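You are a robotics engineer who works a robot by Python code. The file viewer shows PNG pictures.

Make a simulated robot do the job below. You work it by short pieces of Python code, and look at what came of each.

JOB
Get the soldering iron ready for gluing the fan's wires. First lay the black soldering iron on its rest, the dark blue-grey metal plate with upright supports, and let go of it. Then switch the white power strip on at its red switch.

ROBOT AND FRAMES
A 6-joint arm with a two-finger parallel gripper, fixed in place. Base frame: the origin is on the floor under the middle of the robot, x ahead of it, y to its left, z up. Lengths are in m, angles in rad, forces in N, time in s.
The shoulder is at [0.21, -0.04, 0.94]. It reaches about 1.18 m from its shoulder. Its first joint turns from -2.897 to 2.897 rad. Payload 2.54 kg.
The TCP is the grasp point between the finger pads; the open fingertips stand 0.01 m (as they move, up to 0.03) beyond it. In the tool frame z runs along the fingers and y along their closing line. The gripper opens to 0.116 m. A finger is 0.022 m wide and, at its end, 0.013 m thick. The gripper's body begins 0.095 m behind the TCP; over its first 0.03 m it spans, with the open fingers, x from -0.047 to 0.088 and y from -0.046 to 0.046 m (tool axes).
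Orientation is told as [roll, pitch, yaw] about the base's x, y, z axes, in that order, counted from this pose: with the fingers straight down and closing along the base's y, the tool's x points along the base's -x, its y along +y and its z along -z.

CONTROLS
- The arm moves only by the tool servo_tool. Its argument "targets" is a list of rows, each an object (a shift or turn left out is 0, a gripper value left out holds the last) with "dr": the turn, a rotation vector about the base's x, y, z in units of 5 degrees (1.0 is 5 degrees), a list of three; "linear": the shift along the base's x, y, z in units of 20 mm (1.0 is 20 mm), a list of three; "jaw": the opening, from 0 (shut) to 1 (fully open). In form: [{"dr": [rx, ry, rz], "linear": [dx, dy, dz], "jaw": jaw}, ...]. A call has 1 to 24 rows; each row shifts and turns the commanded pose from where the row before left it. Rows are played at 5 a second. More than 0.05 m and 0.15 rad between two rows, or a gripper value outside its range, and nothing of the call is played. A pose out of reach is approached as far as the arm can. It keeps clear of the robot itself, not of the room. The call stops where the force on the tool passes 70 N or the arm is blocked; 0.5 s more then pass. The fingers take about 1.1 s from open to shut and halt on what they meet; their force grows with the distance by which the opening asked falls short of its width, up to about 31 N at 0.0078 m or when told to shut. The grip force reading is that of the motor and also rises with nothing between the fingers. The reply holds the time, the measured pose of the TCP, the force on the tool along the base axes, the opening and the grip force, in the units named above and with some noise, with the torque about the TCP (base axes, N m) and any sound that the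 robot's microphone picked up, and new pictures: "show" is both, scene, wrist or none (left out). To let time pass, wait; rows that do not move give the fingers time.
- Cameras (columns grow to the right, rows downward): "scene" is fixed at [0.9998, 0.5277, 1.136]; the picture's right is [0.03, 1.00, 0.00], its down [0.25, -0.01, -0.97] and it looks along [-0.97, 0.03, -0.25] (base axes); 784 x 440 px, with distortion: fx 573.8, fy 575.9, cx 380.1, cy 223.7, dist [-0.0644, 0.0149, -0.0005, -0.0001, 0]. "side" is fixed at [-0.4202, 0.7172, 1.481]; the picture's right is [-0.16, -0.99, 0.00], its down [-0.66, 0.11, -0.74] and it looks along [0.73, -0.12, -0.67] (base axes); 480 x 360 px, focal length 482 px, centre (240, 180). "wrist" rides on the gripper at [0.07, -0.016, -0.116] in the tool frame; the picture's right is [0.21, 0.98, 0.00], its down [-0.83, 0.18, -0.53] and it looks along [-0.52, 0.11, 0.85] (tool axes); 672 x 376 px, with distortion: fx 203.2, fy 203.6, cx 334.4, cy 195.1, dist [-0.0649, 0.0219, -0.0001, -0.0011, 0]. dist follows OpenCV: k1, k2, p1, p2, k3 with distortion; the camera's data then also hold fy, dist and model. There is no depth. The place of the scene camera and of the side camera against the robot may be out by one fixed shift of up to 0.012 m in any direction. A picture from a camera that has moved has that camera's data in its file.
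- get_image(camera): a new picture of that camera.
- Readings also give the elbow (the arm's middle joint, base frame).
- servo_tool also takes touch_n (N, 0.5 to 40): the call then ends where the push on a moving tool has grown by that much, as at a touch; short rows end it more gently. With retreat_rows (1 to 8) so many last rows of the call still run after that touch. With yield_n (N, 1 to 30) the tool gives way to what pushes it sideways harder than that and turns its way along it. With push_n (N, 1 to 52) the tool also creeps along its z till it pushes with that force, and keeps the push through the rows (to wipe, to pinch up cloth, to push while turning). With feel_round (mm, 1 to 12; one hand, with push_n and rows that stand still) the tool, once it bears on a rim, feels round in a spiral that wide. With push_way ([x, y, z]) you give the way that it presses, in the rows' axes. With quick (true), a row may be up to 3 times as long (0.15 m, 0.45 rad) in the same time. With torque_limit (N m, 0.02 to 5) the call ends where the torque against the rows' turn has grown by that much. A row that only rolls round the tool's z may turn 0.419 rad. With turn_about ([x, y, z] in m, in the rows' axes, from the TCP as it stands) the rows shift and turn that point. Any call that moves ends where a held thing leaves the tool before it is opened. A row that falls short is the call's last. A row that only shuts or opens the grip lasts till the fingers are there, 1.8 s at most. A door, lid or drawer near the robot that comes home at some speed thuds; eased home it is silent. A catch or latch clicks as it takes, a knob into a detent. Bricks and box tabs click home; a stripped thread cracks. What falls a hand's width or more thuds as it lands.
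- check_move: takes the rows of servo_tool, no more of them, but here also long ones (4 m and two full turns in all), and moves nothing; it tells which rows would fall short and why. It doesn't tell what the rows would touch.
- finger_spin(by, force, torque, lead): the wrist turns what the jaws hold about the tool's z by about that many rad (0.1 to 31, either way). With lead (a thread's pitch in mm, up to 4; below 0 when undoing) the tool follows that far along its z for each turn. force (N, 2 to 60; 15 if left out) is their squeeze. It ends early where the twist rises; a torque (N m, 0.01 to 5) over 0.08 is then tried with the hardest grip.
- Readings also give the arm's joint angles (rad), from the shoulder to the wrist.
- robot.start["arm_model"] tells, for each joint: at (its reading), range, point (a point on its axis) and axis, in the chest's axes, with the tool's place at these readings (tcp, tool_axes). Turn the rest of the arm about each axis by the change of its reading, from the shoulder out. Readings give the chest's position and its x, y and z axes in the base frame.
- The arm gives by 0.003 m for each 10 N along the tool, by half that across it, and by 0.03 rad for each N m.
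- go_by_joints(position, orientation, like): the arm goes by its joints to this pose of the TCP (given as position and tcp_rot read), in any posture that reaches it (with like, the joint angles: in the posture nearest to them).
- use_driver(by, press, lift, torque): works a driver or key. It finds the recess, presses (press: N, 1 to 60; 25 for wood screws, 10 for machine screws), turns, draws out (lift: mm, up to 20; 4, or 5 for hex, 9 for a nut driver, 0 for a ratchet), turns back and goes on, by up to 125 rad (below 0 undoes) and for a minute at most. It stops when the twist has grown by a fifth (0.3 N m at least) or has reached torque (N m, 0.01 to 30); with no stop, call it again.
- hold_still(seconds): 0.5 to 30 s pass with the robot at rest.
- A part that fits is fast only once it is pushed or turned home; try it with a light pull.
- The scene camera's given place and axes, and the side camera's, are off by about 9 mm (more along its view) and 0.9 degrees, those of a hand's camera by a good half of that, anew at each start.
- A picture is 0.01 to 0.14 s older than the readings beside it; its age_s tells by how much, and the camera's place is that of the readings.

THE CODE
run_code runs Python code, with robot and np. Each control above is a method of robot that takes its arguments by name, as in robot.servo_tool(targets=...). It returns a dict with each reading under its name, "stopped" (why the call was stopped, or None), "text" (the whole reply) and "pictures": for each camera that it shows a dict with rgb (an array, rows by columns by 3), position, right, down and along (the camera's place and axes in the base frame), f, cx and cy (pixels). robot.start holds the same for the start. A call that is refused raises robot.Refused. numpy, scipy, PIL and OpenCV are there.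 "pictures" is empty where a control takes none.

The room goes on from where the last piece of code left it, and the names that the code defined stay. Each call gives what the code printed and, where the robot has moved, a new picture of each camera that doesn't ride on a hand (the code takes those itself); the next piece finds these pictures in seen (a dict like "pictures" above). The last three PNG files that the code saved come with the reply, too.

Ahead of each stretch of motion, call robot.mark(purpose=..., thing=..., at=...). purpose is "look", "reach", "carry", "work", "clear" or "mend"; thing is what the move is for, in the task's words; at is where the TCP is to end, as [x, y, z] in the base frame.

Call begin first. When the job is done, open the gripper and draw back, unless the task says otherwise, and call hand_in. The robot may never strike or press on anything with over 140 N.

Request:
begin()

```text
The code runs in /workdir/runs/start0.
clock: 0.0
position: [0.3056, 0.2294, 1.0489]
tcp_rot: [0.002, 0.0, 0.001]
ft_force: [0.2, 0.1, 0.2]
wrist_torque: [0.0, -0.04, 0.0]
finger_gap: 0.1157
finger_force: 0.0
joint angles: [-1.23, -0.482, 0.0, 1.67, 0.0, 1.569, 1.23]
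elbow: [0.1407, -0.2339, 1.3349]
chest position: [0.2114, 0.0006, 0.9392]
chest axes: [[1.0, 0.0, -0.0004], [0.0, 1.0, 0.0001], [0.0004, -0.0001, 1.0]]
at 0 s; pictures: scene, side
```

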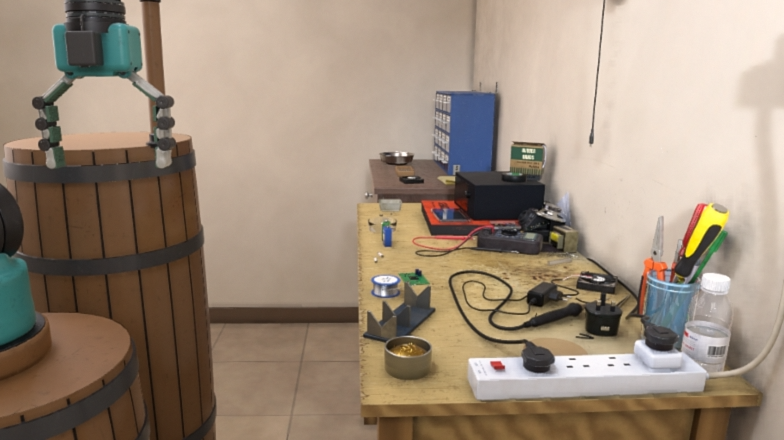

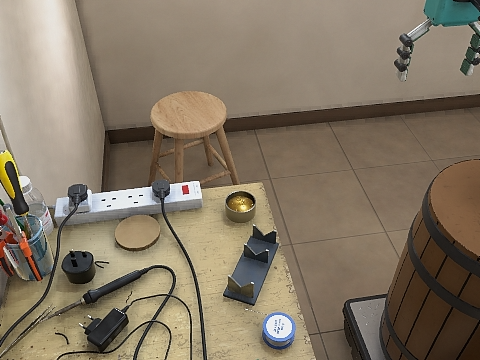

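```python
import cv2, json
from PIL import Image
s=robot.start
print(s.keys())
for k,v in s.items():
    if k not in('pictures',): print(k,v)
for c,p in s['pictures'].items():
    print(c,{k:v for k,v in p.items() if k!='rgb'})
w=robot.get_image(camera='wrist')
print(w.keys())
pw=w['pictures']['wrist']
print({k:v for k,v in pw.items() if k!='rgb'})
def save(p,name,box=None,z=2):
    im=Image.fromarray(p['rgb'].astype('uint8'))
    if box: im=im.crop(box)
    im=im.resize((int(im.width*z),int(im.height*z)),Image.LANCZOS); im.save(name)
save(s['pictures']['scene'],'a.png',(340,220,784,440),3.5)
save(s['pictures']['side'],'b.png',(0,150,330,360),4.5)
save(pw,'c.png',None,2)
```

```text
dict_keys(['stopped', 'text', 'clock', 'position', 'tcp_rot', 'ft_force', 'wrist_torque', 'finger_gap', 'finger_force', 'joint angles', 'elbow', 'chest position', 'chest axes', 'pictures', 'arm_model'])
stopped None
text clock: 0.0
position: [0.3056, 0.2294, 1.0489]
tcp_rot: [0.002, 0.0, 0.001]
ft_force: [0.2, 0.1, 0.2]
wrist_torque: [0.0, -0.04, 0.0]
finger_gap: 0.1157
finger_force: 0.0
joint angles: [-1.23, -0.482, 0.0, 1.67, 0.0, 1.569, 1.23]
elbow: [0.1407, -0.2339, 1.3349]
chest position: [0.2114, 0.0006, 0.9392]
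chest axes: [[1.0, 0.0, -0.0004], [0.0, 1.0, 0.0001], [0.0004, -0.0001, 1.0]]
clock 0.0
position [0.3056, 0.2294, 1.0489]
tcp_rot [0.002, 0.0, 0.001]
ft_force [0.2, 0.1, 0.2]
wrist_torque [0.0, -0.04, 0.0]
finger_gap 0.1157
finger_force 0.0
joint angles [-1.23, -0.482, 0.0, 1.67, 0.0, 1.569, 1.23]
elbow [0.1407, -0.2339, 1.3349]
chest position [0.2114, 0.0006, 0.9392]
chest axes [[1.0, 0.0, -0.0004], [0.0, 1.0, 0.0001], [0.0004, -0.0001, 1.0]]
arm_model {'at': [-1.23063, -0.48206, 0.0, 1.67011, -0.00017, 1.56888, 1.23081], 'range': [[-2.86234, 2.86234], [-0.90757, 1.46608], [0.0, 0.0], [0.48869, 2.9147], [-2.86234, 2.86234], [-2.00713, 2.00713], [-3.00197, 3.00197]], 'point': [[-0.0004, -0.0399, -0.1592], [-0.0004, -0.0399, 0.0008], [-0.0211, -0.0983, 0.1191], [-0.0694, -0.2344, 0.3953], [0.0616, 0.1359, 0.3561], [0.095, 0.2302, 0.3561], [0.0951, 0.2303, 0.2911]], 'axis': [[0.0004, -0.0001, -1.0], [0.0, 0.0, 0.0], [0.0, 0.0, 0.0], [0.0, 0.0, 0.0], [0.3336, 0.9427, 0.0], [-0.9427, 0.3336, -0.0007], [0.0013, 0.0016, -1.0]], 'slides': [False, False, False, False, False, False, False], 'tcp': [0.0953, 0.2306, 0.1111], 'tool_axes': [[-1.0, 0.0001, -0.0013], [0.0001, 1.0, 0.0016], [0.0013, 0.0016, -1.0]]}
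scene {'position': array([0.9998, 0.5277, 1.136 ]), 'right': array([0.0343, 0.9994, 0.    ]), 'down': array([ 0.253 , -0.0087, -0.9674]), 'along': array([-0.9669,  0.0332, -0.2531]), 'f': 573.8, 'cx': 380.1, 'cy': 223.7, 'fy': 575.9, 'dist': array([-0.0644,  0.0149, -0.0005, -0.0001,  0.    ]), 'model': 'radial', 'age_s': 0.051}
wrist {'position': array([0.2368, 0.2136, 1.1655]), 'right': array([-0.2138,  0.9769,  0.0016]), 'down': array([0.8268, 0.18  , 0.5329]), 'along': array([ 0.5204,  0.1153, -0.8461]), 'f': 203.2, 'cx': 334.4, 'cy': 195.1, 'fy': 203.6, 'dist': array([-0.0649,  0.0219, -0.0001, -0.0011,  0.    ]), 'model': 'radial', 'age_s': 0.045}
side {'position': array([-0.4202,  0.7172,  1.481 ]), 'right': array([-0.1643, -0.9864,  0.    ]), 'down': array([-0.6591,  0.1098, -0.744 ]), 'along': array([ 0.7339, -0.1223, -0.6682]), 'f': 481.9, 'cx': 240.0, 'cy': 180.0, 'age_s': 0.041}
dict_keys(['stopped', 'text', 'taken', 'pictures'])
{'position': array([0.2368, 0.2136, 1.1655]), 'right': array([-0.2138,  0.9769,  0.0016]), 'down': array([0.8268, 0.18  , 0.5329]), 'along': array([ 0.5204,  0.1153, -0.8461]), 'f': 203.2, 'cx': 334.4, 'cy': 195.1, 'fy': 203.6, 'dist': array([-0.0649,  0.0219, -0.0001, -0.0011,  0.    ]), 'model': 'radial', 'age_s': 0.045}
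at 0 s; pictures: a.png, b.png, c.png
```

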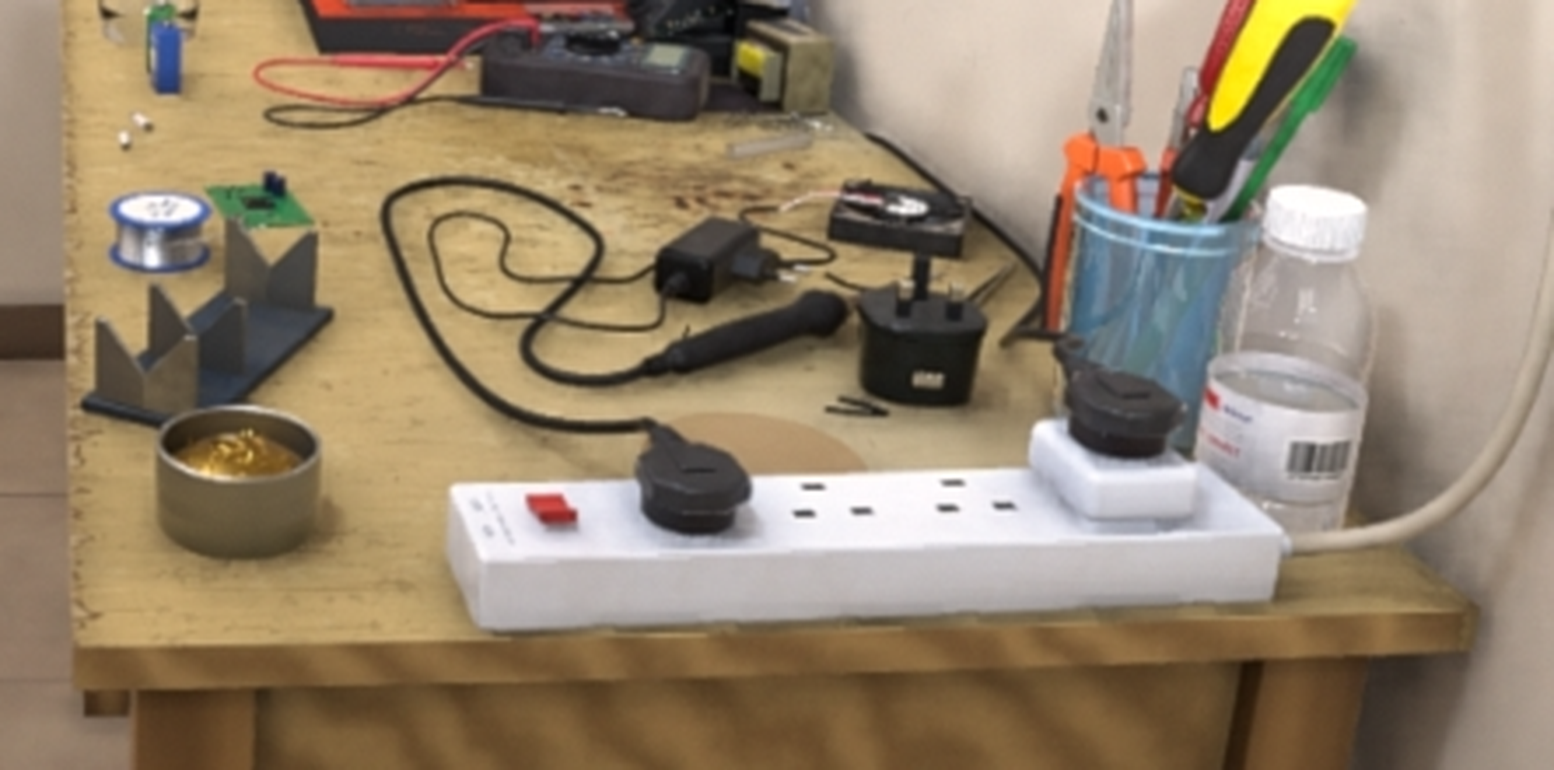

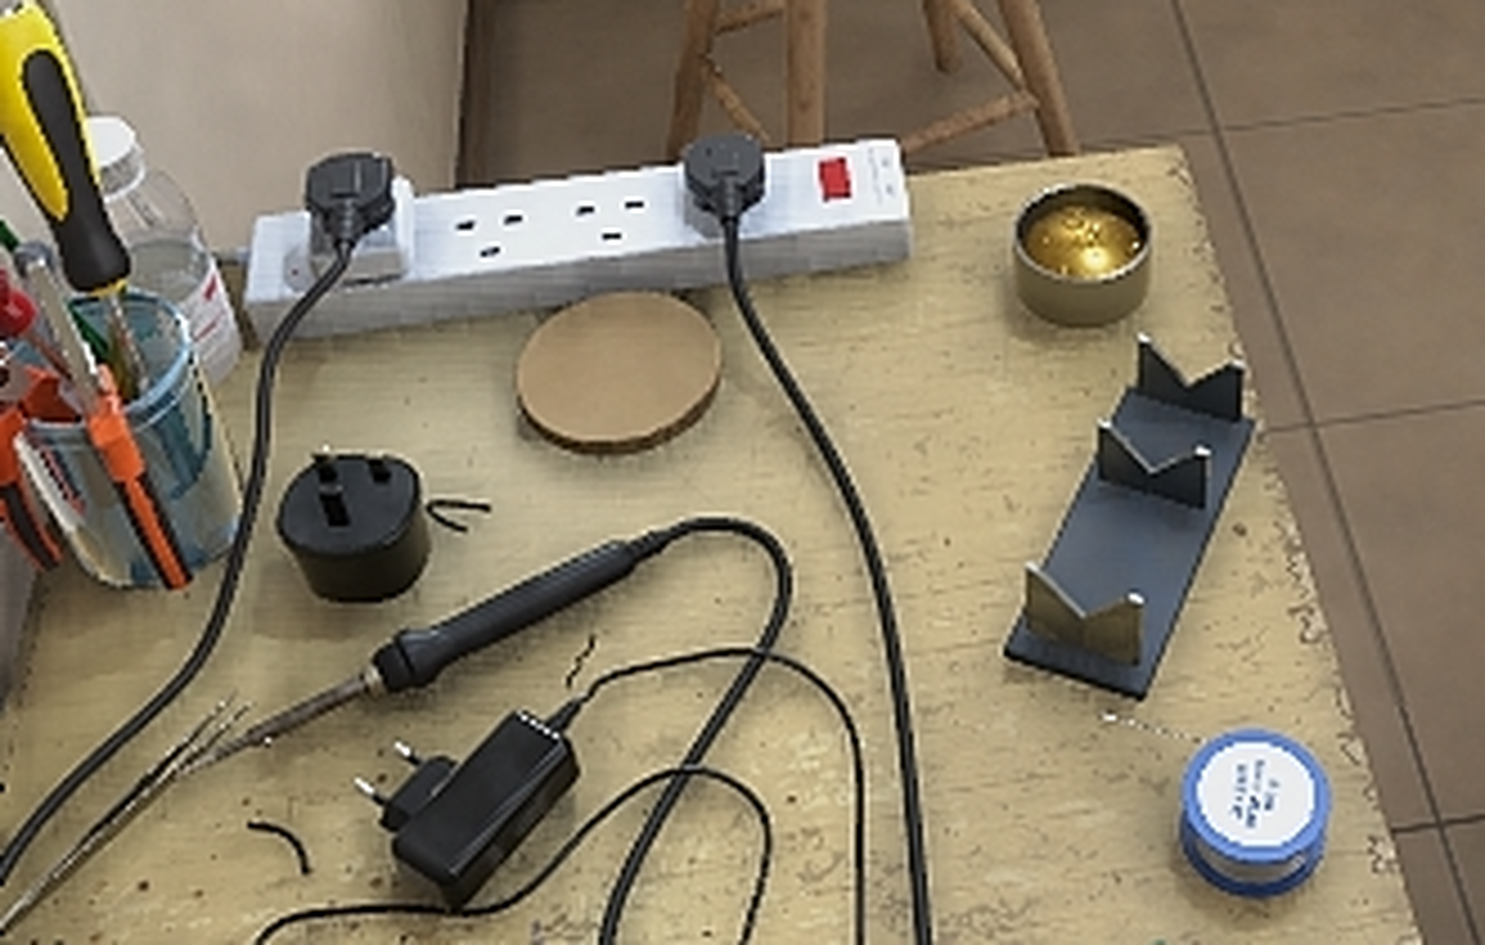

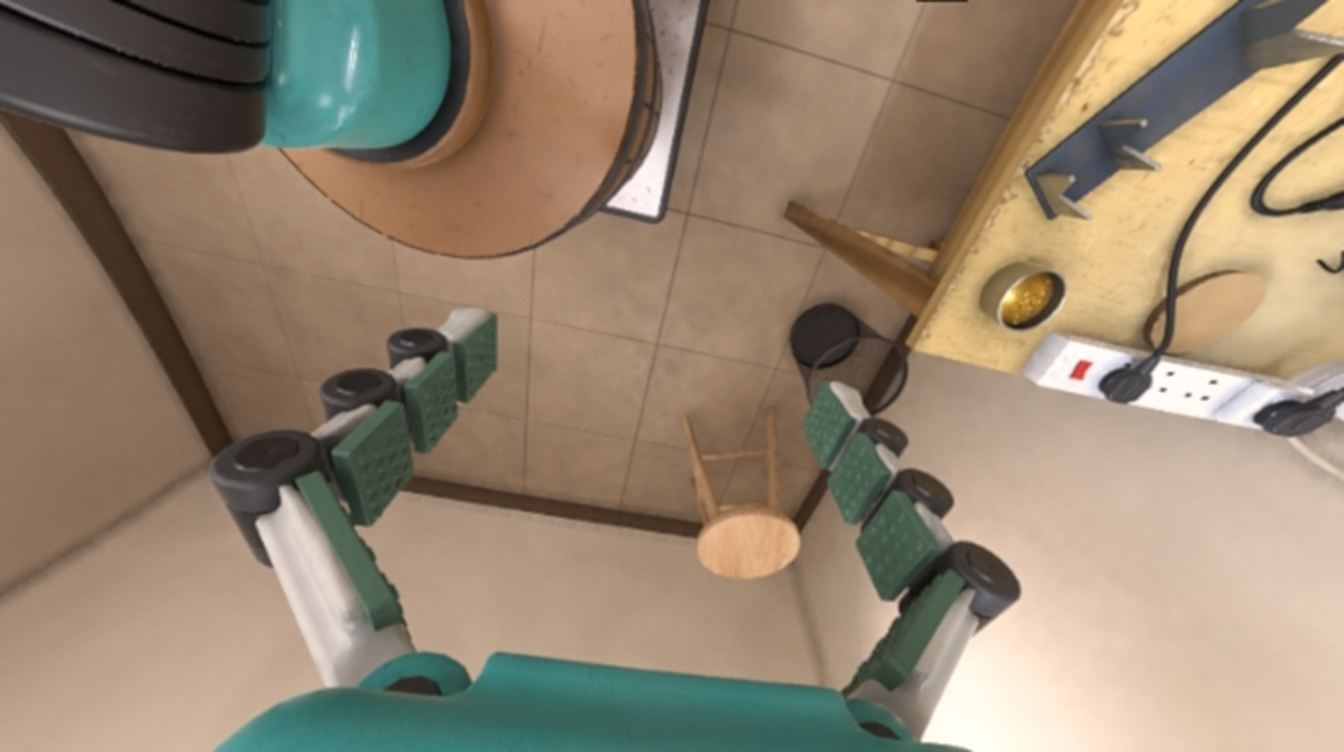

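```python
from scipy.spatial.transform import Rotation as Ro
def K(p): return np.array([[p['f'],0,p['cx']],[0,p.get('fy',p['f']),p['cy']],[0,0,1.]])
def D(p): return np.array(p.get('dist',np.zeros(5)),float)
def RR(p): return np.array([p['right'],p['down'],p['along']])
def ray(p,uv):
    n=cv2.undistortPointsIter(np.array([[uv]],float),K(p),D(p),None,None,(3,100,1e-9))[0,0]
    d=RR(p).T@np.array([n[0],n[1],1]); return np.array(p['position']),d/np.linalg.norm(d)
def proj(p,X):
    X=np.atleast_2d(np.array(X,float)); c=(X-p['position'])@RR(p).T
    return cv2.projectPoints(c,np.zeros(3),np.zeros(3),K(p),D(p))[0][:,0]
def tri(*obs):
    A=np.zeros((3,3));b=np.zeros(3);rs=[ray(p,uv) for p,uv in obs]
    for o,d in rs:
        M=np.eye(3)-np.outer(d,d);A+=M;b+=M@o
    X=np.linalg.solve(A,b)
    return X,[np.linalg.norm(np.cross(X-o,d)) for o,d in rs]
def onz(p,uv,z):
    o,d=ray(p,uv); return o+d*(z-o[2])/d[2]
S0=s['pictures']['scene'];D0=s['pictures']['side'];W0=pw
np.set_printoptions(precision=4,suppress=True)
def ua(x,y): return (340+(x+.5)/3.5-.5,220+(y+.5)/3.5-.5)
def ub(x,y): return ((x+.5)/4.5-.5,150+(y+.5)/4.5-.5)
def uc(x,y): return ((x+.5)/2-.5,(y+.5)/2-.5)
pts={'switch':((551,508),(835,178),(1081,369)),
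'corner':((75,647),(1181,146),(912,347)),
'V1 -y tip':((100,318),(1238,366),None),
'V1 +y tip':((192,338),(1143,339),None),
'V1 notch':((143,371),(1188,386),None),
'V2 -y tip':((153,286),(1204,450),None),
'V2 +y tip':((240,302),(1104,423),None),
'V3 -y tip':((230,221),(1137,598),None),
'V3 +y tip':((314,233),(1032,568),None),
'V3 notch':((272,267),(1084,617),None),
'handle back':((668,360),(630,555),None),
'handle collar':((822,312),(402,661),None),
'earth1':((813,487),(611,236),None),
'earth2':((952,483),(490,251),None),
'spool':((160,209),(1256,795),None),
'tin':((238,443),(1083,232),None),
}
for k,(a,b,c) in pts.items():
    X,e=tri((S0,ua(*a)),(D0,ub(*b)))
    print(k,X,np.round(e,4), proj(W0,X)*2)
save(S0,'a.png',(350,265,450,355),10)
save(D0,'b.png',(205,210,305,320),9)
save(S0,'c.png',(460,335,570,410),10)
```

```text
switch [0.3427 0.7049 0.7763] [0.0042 0.0042] [[1069.4083  362.4866]]
corner [0.3759 0.5295 0.7426] [0.0039 0.0039] [[905.5289 344.5471]]
V1 -y tip [0.1872 0.5426 0.786 ] [0.0053 0.0053] [[1052.41    176.4434]]
V1 +y tip [0.209  0.5808 0.786 ] [0.0045 0.0045] [[1071.2206  213.6376]]
V1 notch [0.1972 0.5614 0.7653] [0.0056 0.0056] [[1043.6826  191.7078]]
V2 -y tip [0.1457 0.5668 0.7837] [0.0046 0.0046] [[1112.9796  126.4789]]
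V2 +y tip [0.1661 0.6052 0.7842] [0.0048 0.0048] [[1131.7632  166.4215]]
V3 -y tip [0.0738 0.608  0.788 ] [0.0051 0.0051] [[1281.7188    1.4533]]
V3 +y tip [0.0935 0.6467 0.789 ] [0.0046 0.0046] [[1295.6268   55.1105]]
V3 notch [0.0829 0.6278 0.7674] [0.0046 0.0046] [[1243.6117   40.1832]]
handle back [0.1557 0.8059 0.749 ] [0.0055 0.0055] [[1294.9184  197.5344]]
handle collar [0.1137 0.8943 0.7539] [0.0059 0.0059] [[1501.852   149.5287]]
earth1 [0.3235 0.8107 0.7724] [0.0043 0.0043] [[1155.6149  363.878 ]]
earth2 [0.3224 0.8659 0.7722] [0.0044 0.0044] [[1196.6936  371.7998]]
spool [-0.0038  0.5772  0.7658] [0.0053 0.0053] [[1400.5616 -237.3082]]
tin [0.288  0.5942 0.7765] [0.0044 0.0044] [[1019.3735  296.0127]]
at 0 s; pictures: a.png, b.png, c.png
```

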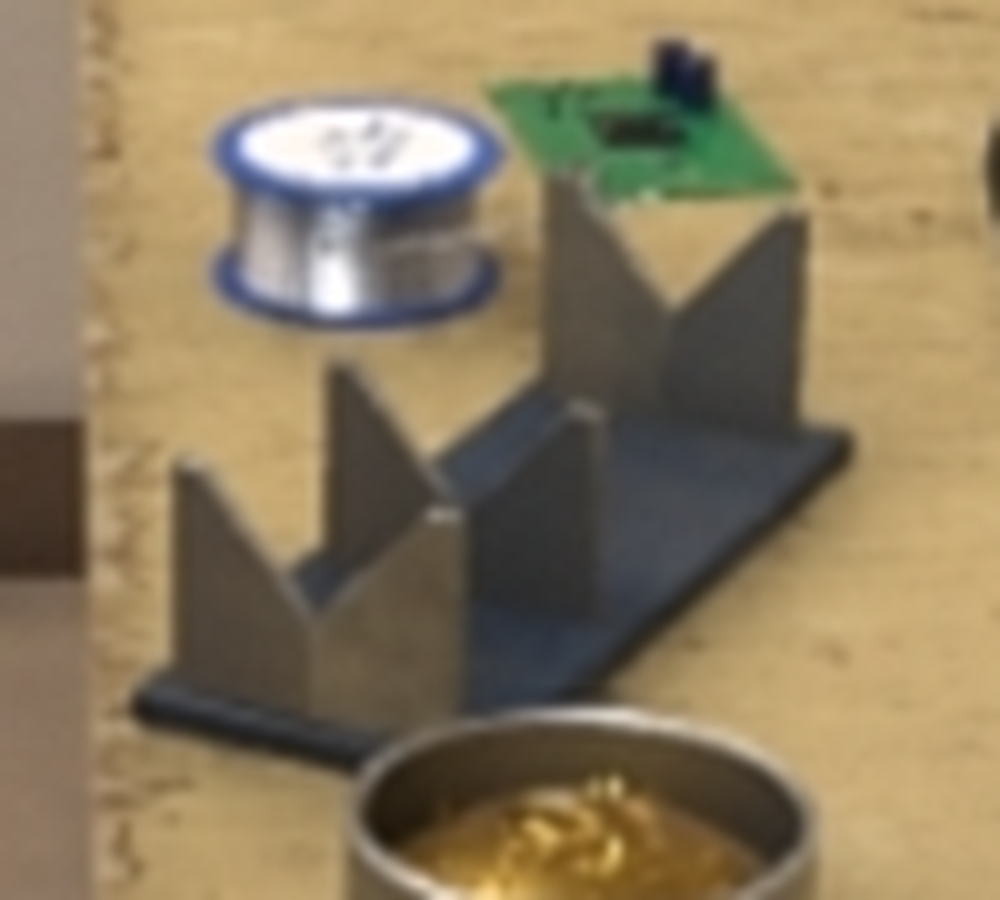

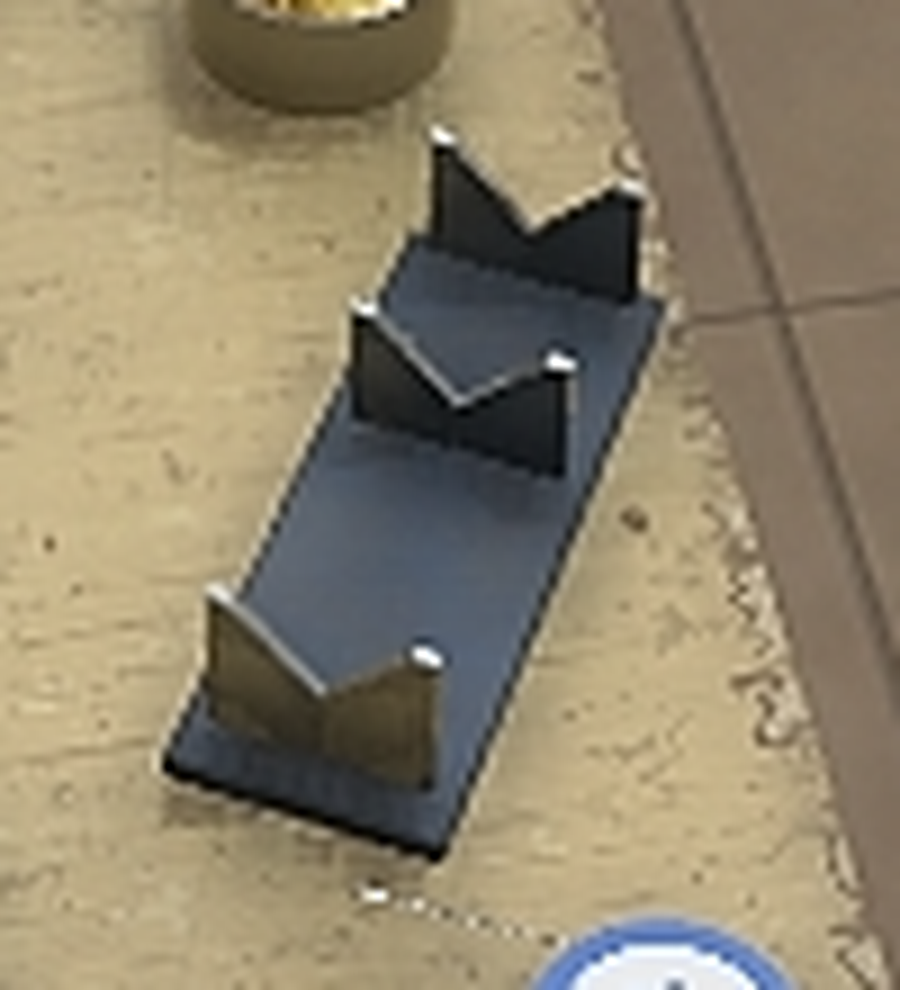

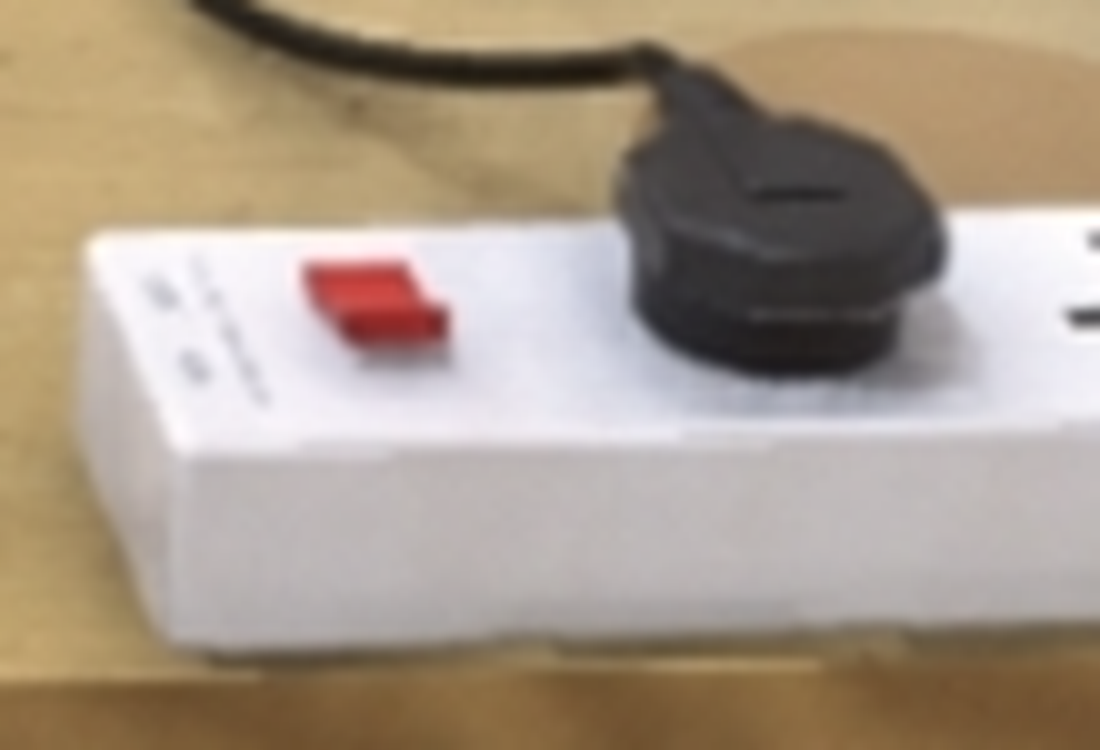

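```python
def avg(cam,n=6):
    ps=[robot.get_image(camera=cam)['pictures'][cam] for _ in range(n)]
    p=dict(ps[-1]); p['rgb']=np.mean([q['rgb'].astype(float) for q in ps],0).round().astype('uint8')
    for k in('position','right','down','along'): p[k]=np.mean([q[k] for q in ps],0)
    return p
S0=avg('scene');D0=avg('side');W0=avg('wrist')
print('screwdriver top',tri((S0,(717,208)),(D0,(4,154))))
print('bottle cap',tri((S0,(716,278)),(D0,ub(100,135))))
print('adapter pin',tri((S0,ua(920,256)),(D0,ub(326,452))))
print('cup bottom',onz(D0,ub(160,540),0.742))
print('iron tip',onz(D0,ub(180,772),0.75), onz(D0,ub(375,680),0.752),onz(D0,ub(668,537),0.749))
print('psu',onz(D0,ub(520,712),0.765),onz(D0,ub(403,750),0.755))
def Rt(rpy): return Ro.from_euler('xyz',rpy)
def rows_to(p0,r0,p1,r1,n,j0=None,j1=None,ease=True):
    p0=np.array(p0,float);p1=np.array(p1,float)
    rv=(Rt(r1)*Rt(r0).inv()).as_rotvec()
    t=np.linspace(0,1,n+1); u=(0.5*(t*t*(3-2*t))+0.5*t) if ease else t
    out=[]
    for i in range(n):
        du=u[i+1]-u[i]
        r={'linear':list((p1-p0)*du/0.02),'dr':list(rv*du/np.radians(5))}
        if j1 is not None: r['jaw']=float(j0+(j1-j0)*t[i+1])
        out.append(r)
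    return out
ra=rows_to(s['position'],s['tcp_rot'],[0.2,0.6,0.93],[0,0,-0.65],12,1,0.5)
rb=rows_to([0.2,0.6,0.93],[0,0,-0.65],[0.135,0.85,0.86],[0,0,-1.13],8)
rc=rows_to([0.135,0.85,0.86],[0,0,-1.13],[0.135,0.85,0.77],[0,0,-1.13],4)
print(robot.check_move(targets=ra+rb+rc)['text'])
save(S0,'a.png',(0,0,220,190),5)
save(D0,'b.png',(0,250,170,360),9)
save(S0,'c.png',(430,250,670,360),6)
```

```text
screwdriver top (array([0.2773, 1.008 , 0.9649]), [np.float64(0.0006887995653685208), np.float64(0.0006887995653685542)])
bottle cap (array([0.3063, 1.0058, 0.8777]), [np.float64(0.004249666329225175), np.float64(0.004249666329225618)])
adapter pin (array([0.1765, 0.9141, 0.8087]), [np.float64(0.008707740938626661), np.float64(0.00870774093862683)])
cup bottom [0.2039 1.008  0.742 ]
iron tip [0.0823 0.9812 0.75  ] [0.1107 0.9106 0.752 ] [0.1647 0.7955 0.749 ]
psu [0.0775 0.8515 0.765 ] [0.0747 0.8969 0.755 ]
every row is in reach
at 0 s; pictures: scene, side, a.png, b.png, c.png
```

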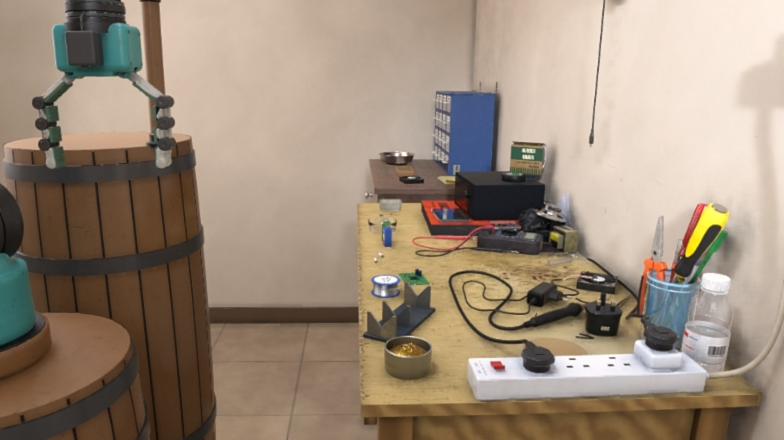

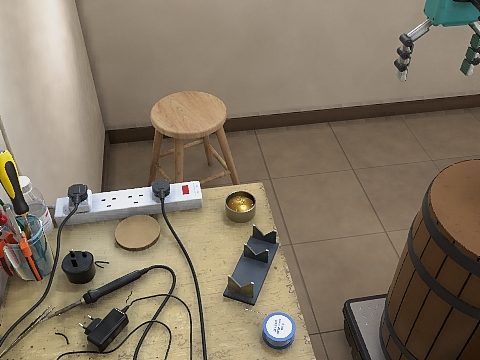

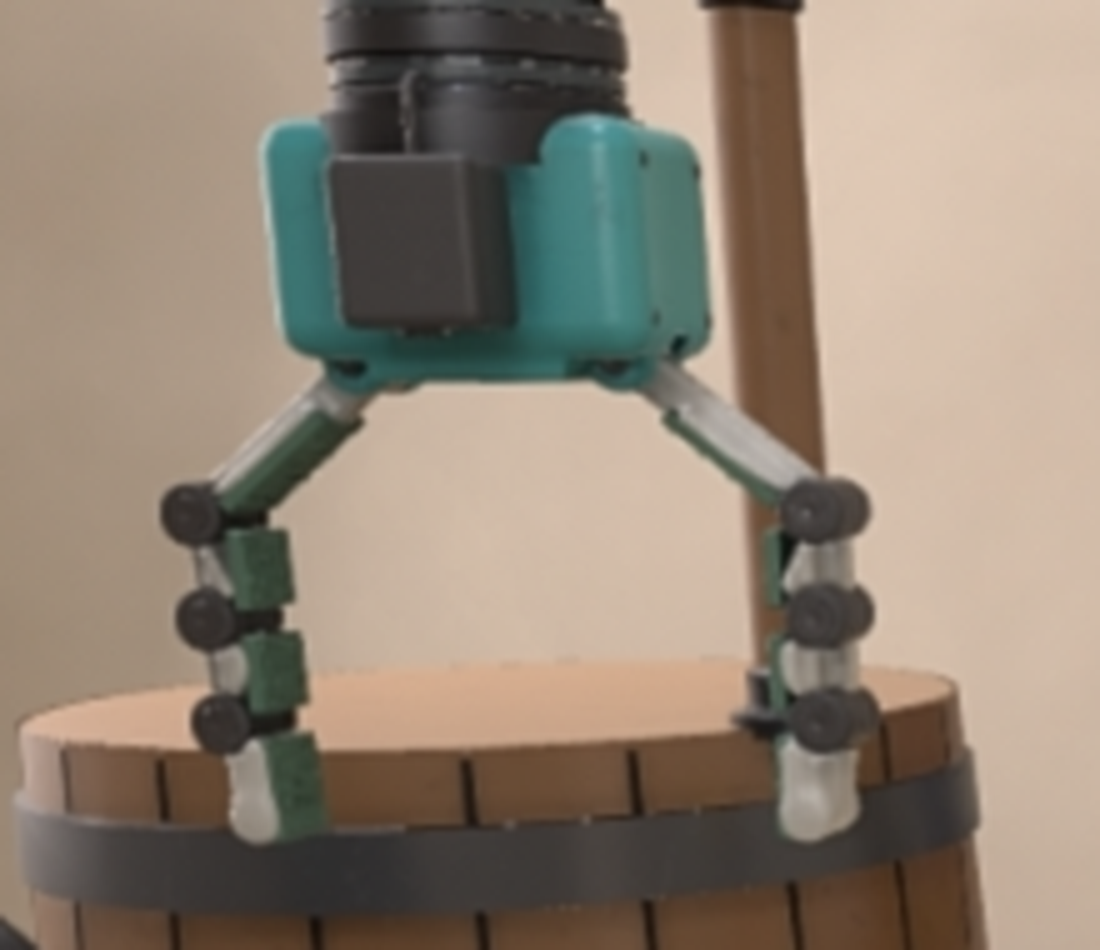

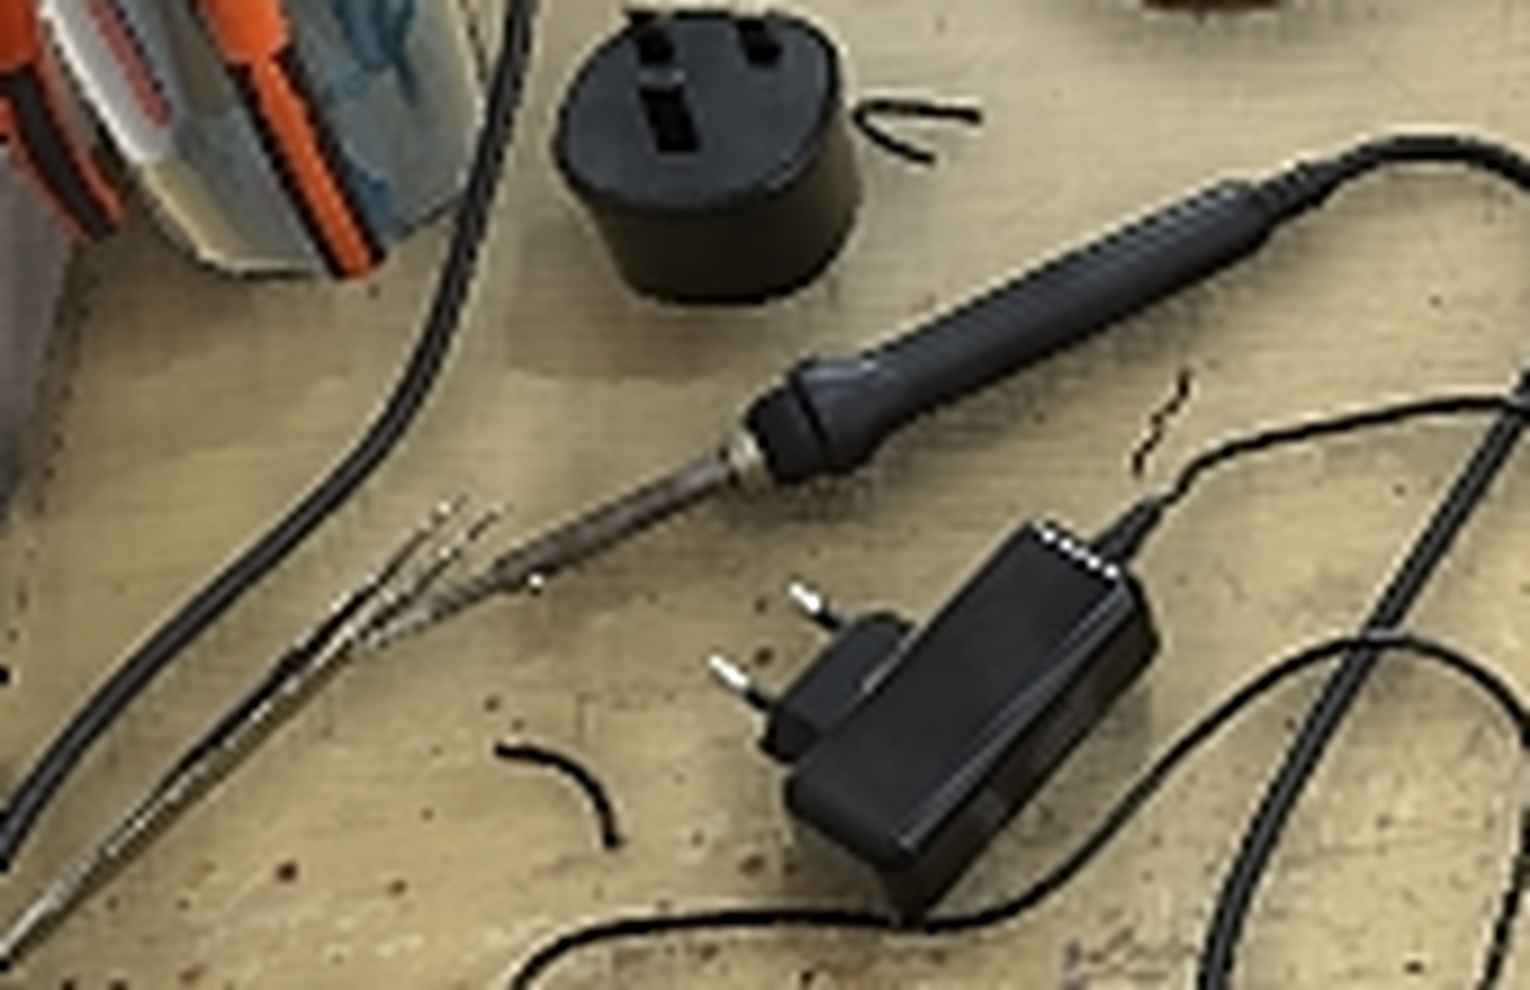

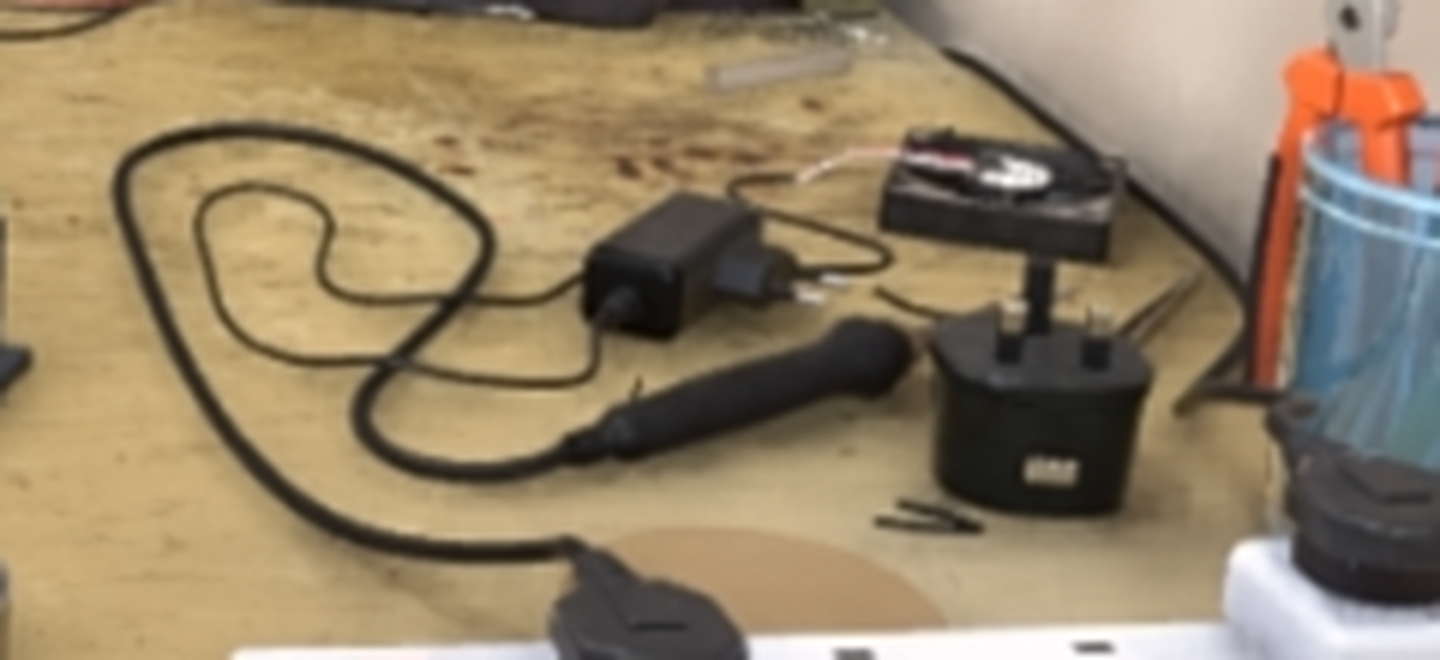

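```python
robot.mark(purpose='reach',thing='black soldering iron',at=[0.135,0.85,0.775])
P1=[0.17,0.60,0.90];R1=[0,0,-0.65]
r=robot.servo_tool(targets=rows_to(s['position'],s['tcp_rot'],P1,R1,12,1,0.38))
print(r['text'])
r1=r
W1=avg('wrist');S1=avg('scene');D1=avg('side')
save(W1,'a.png',None,2.3)
```

```text
clock: 3.5
position: [0.1696, 0.6015, 0.9022]
tcp_rot: [0.002, -0.002, -0.65]
ft_force: [0.3, -0.2, -0.1]
wrist_torque: [0.01, 0.02, -0.01]
finger_gap: 0.0437
finger_force: 0.0
joint angles: [-1.634, 0.456, 0.0, 2.077, -0.002, 1.569, 2.285]
elbow: [0.1985, 0.155, 1.3432]
joints allow a turn about the tool's z of: [0.698, -5.236]
chest position: [0.2108, 0.002, 0.9396]
chest axes: [[1.0, 0.0001, -0.0004], [-0.0001, 1.0, -0.0015], [0.0004, 0.0015, 1.0]]
at 4 s; pictures: scene, side, a.png
```

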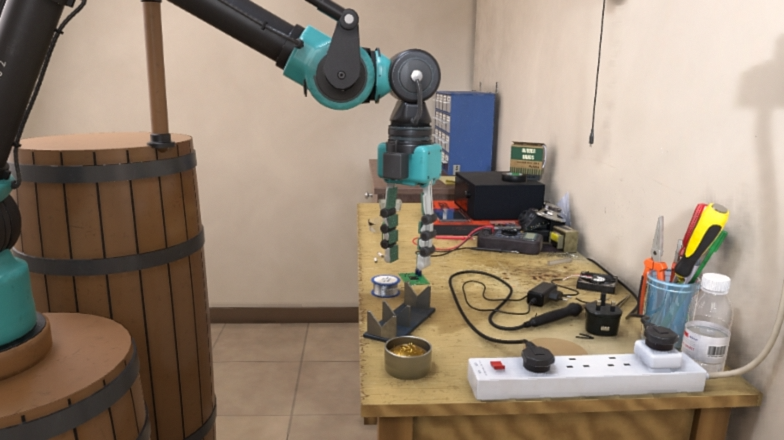

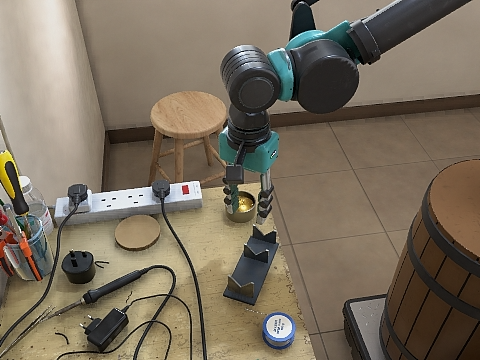

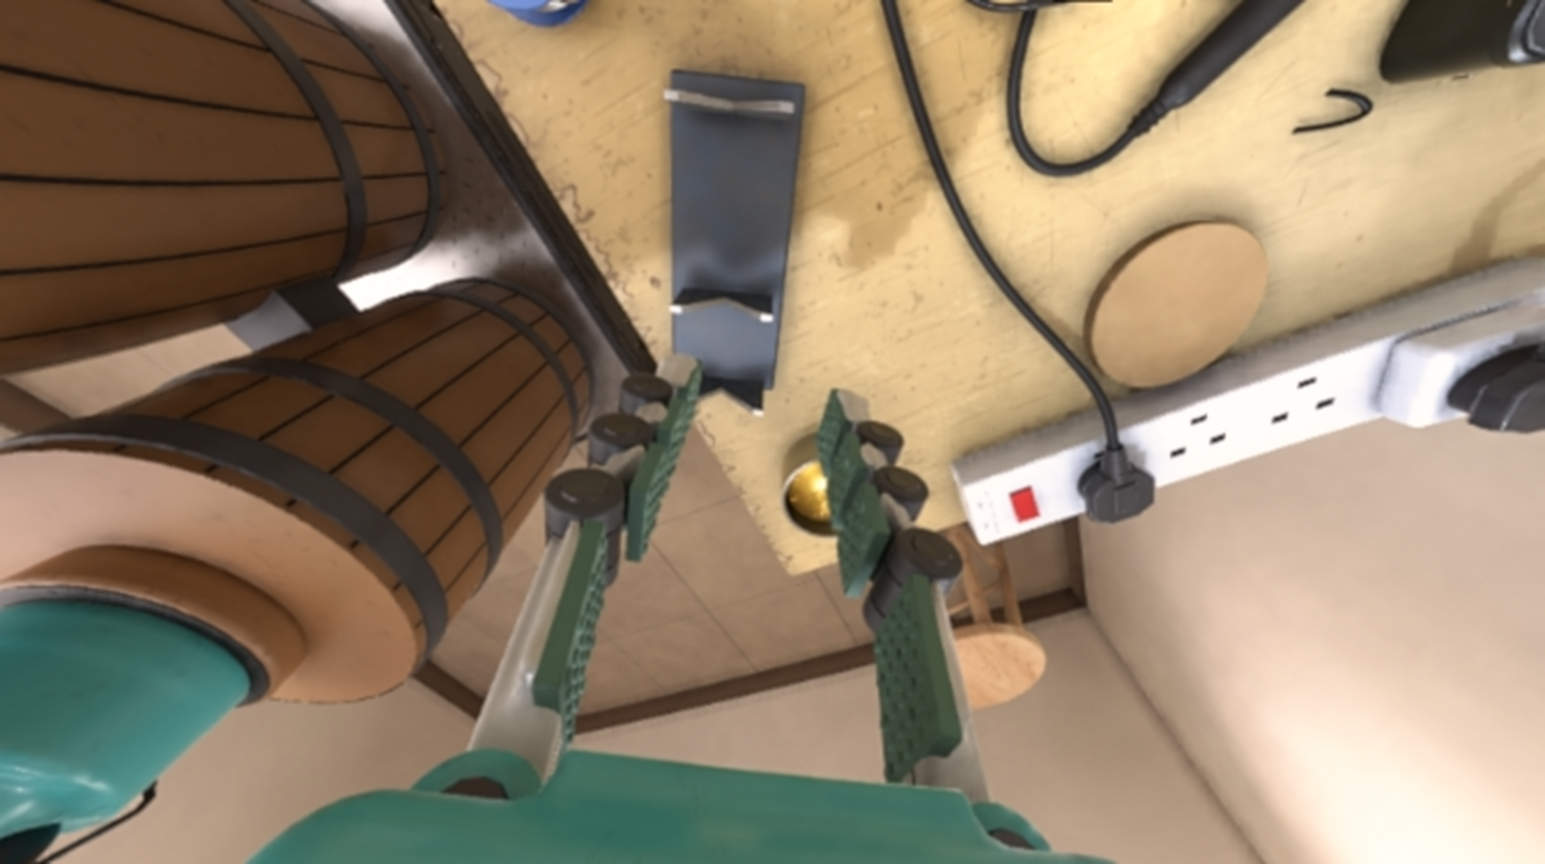

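```python
save(W1,'a.png',(250,15,410,195),6)
save(S1,'b.png',(365,180,450,275),10)
save(D1,'c.png',(210,165,290,240),12)
```

```text
at 4 s; pictures: a.png, b.png, c.png
```

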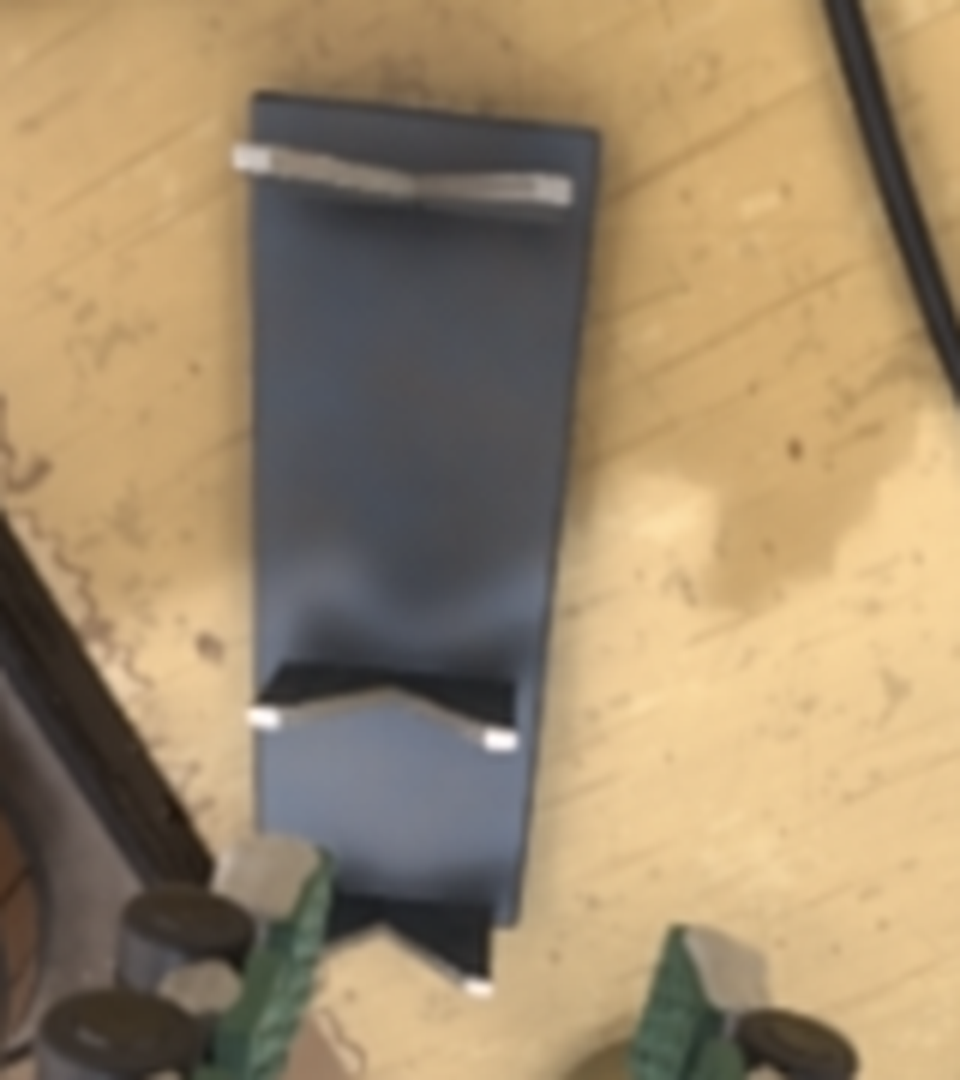

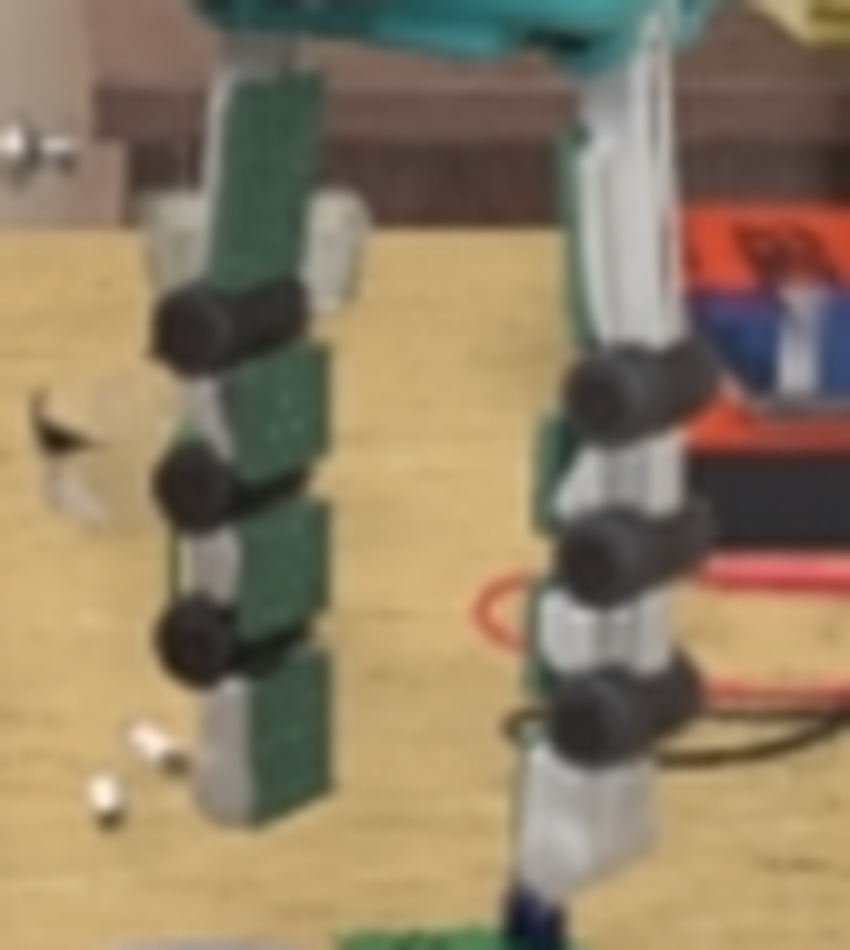

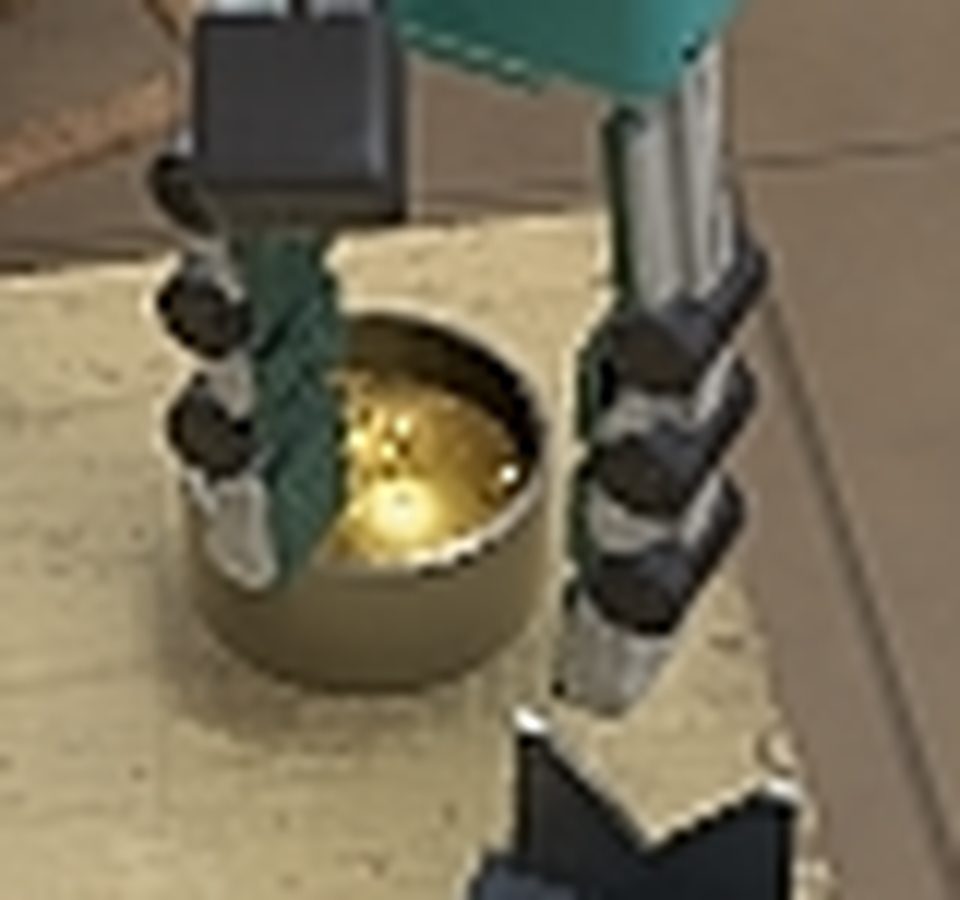

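```python
save(W1,'a.png',(400,130,600,250),7)
save(W0,'b.png',(490,0,672,220),5)
save(D0,'c.png',(385,10,480,90),11)
```

```text
at 4 s; pictures: a.png, b.png, c.png
```

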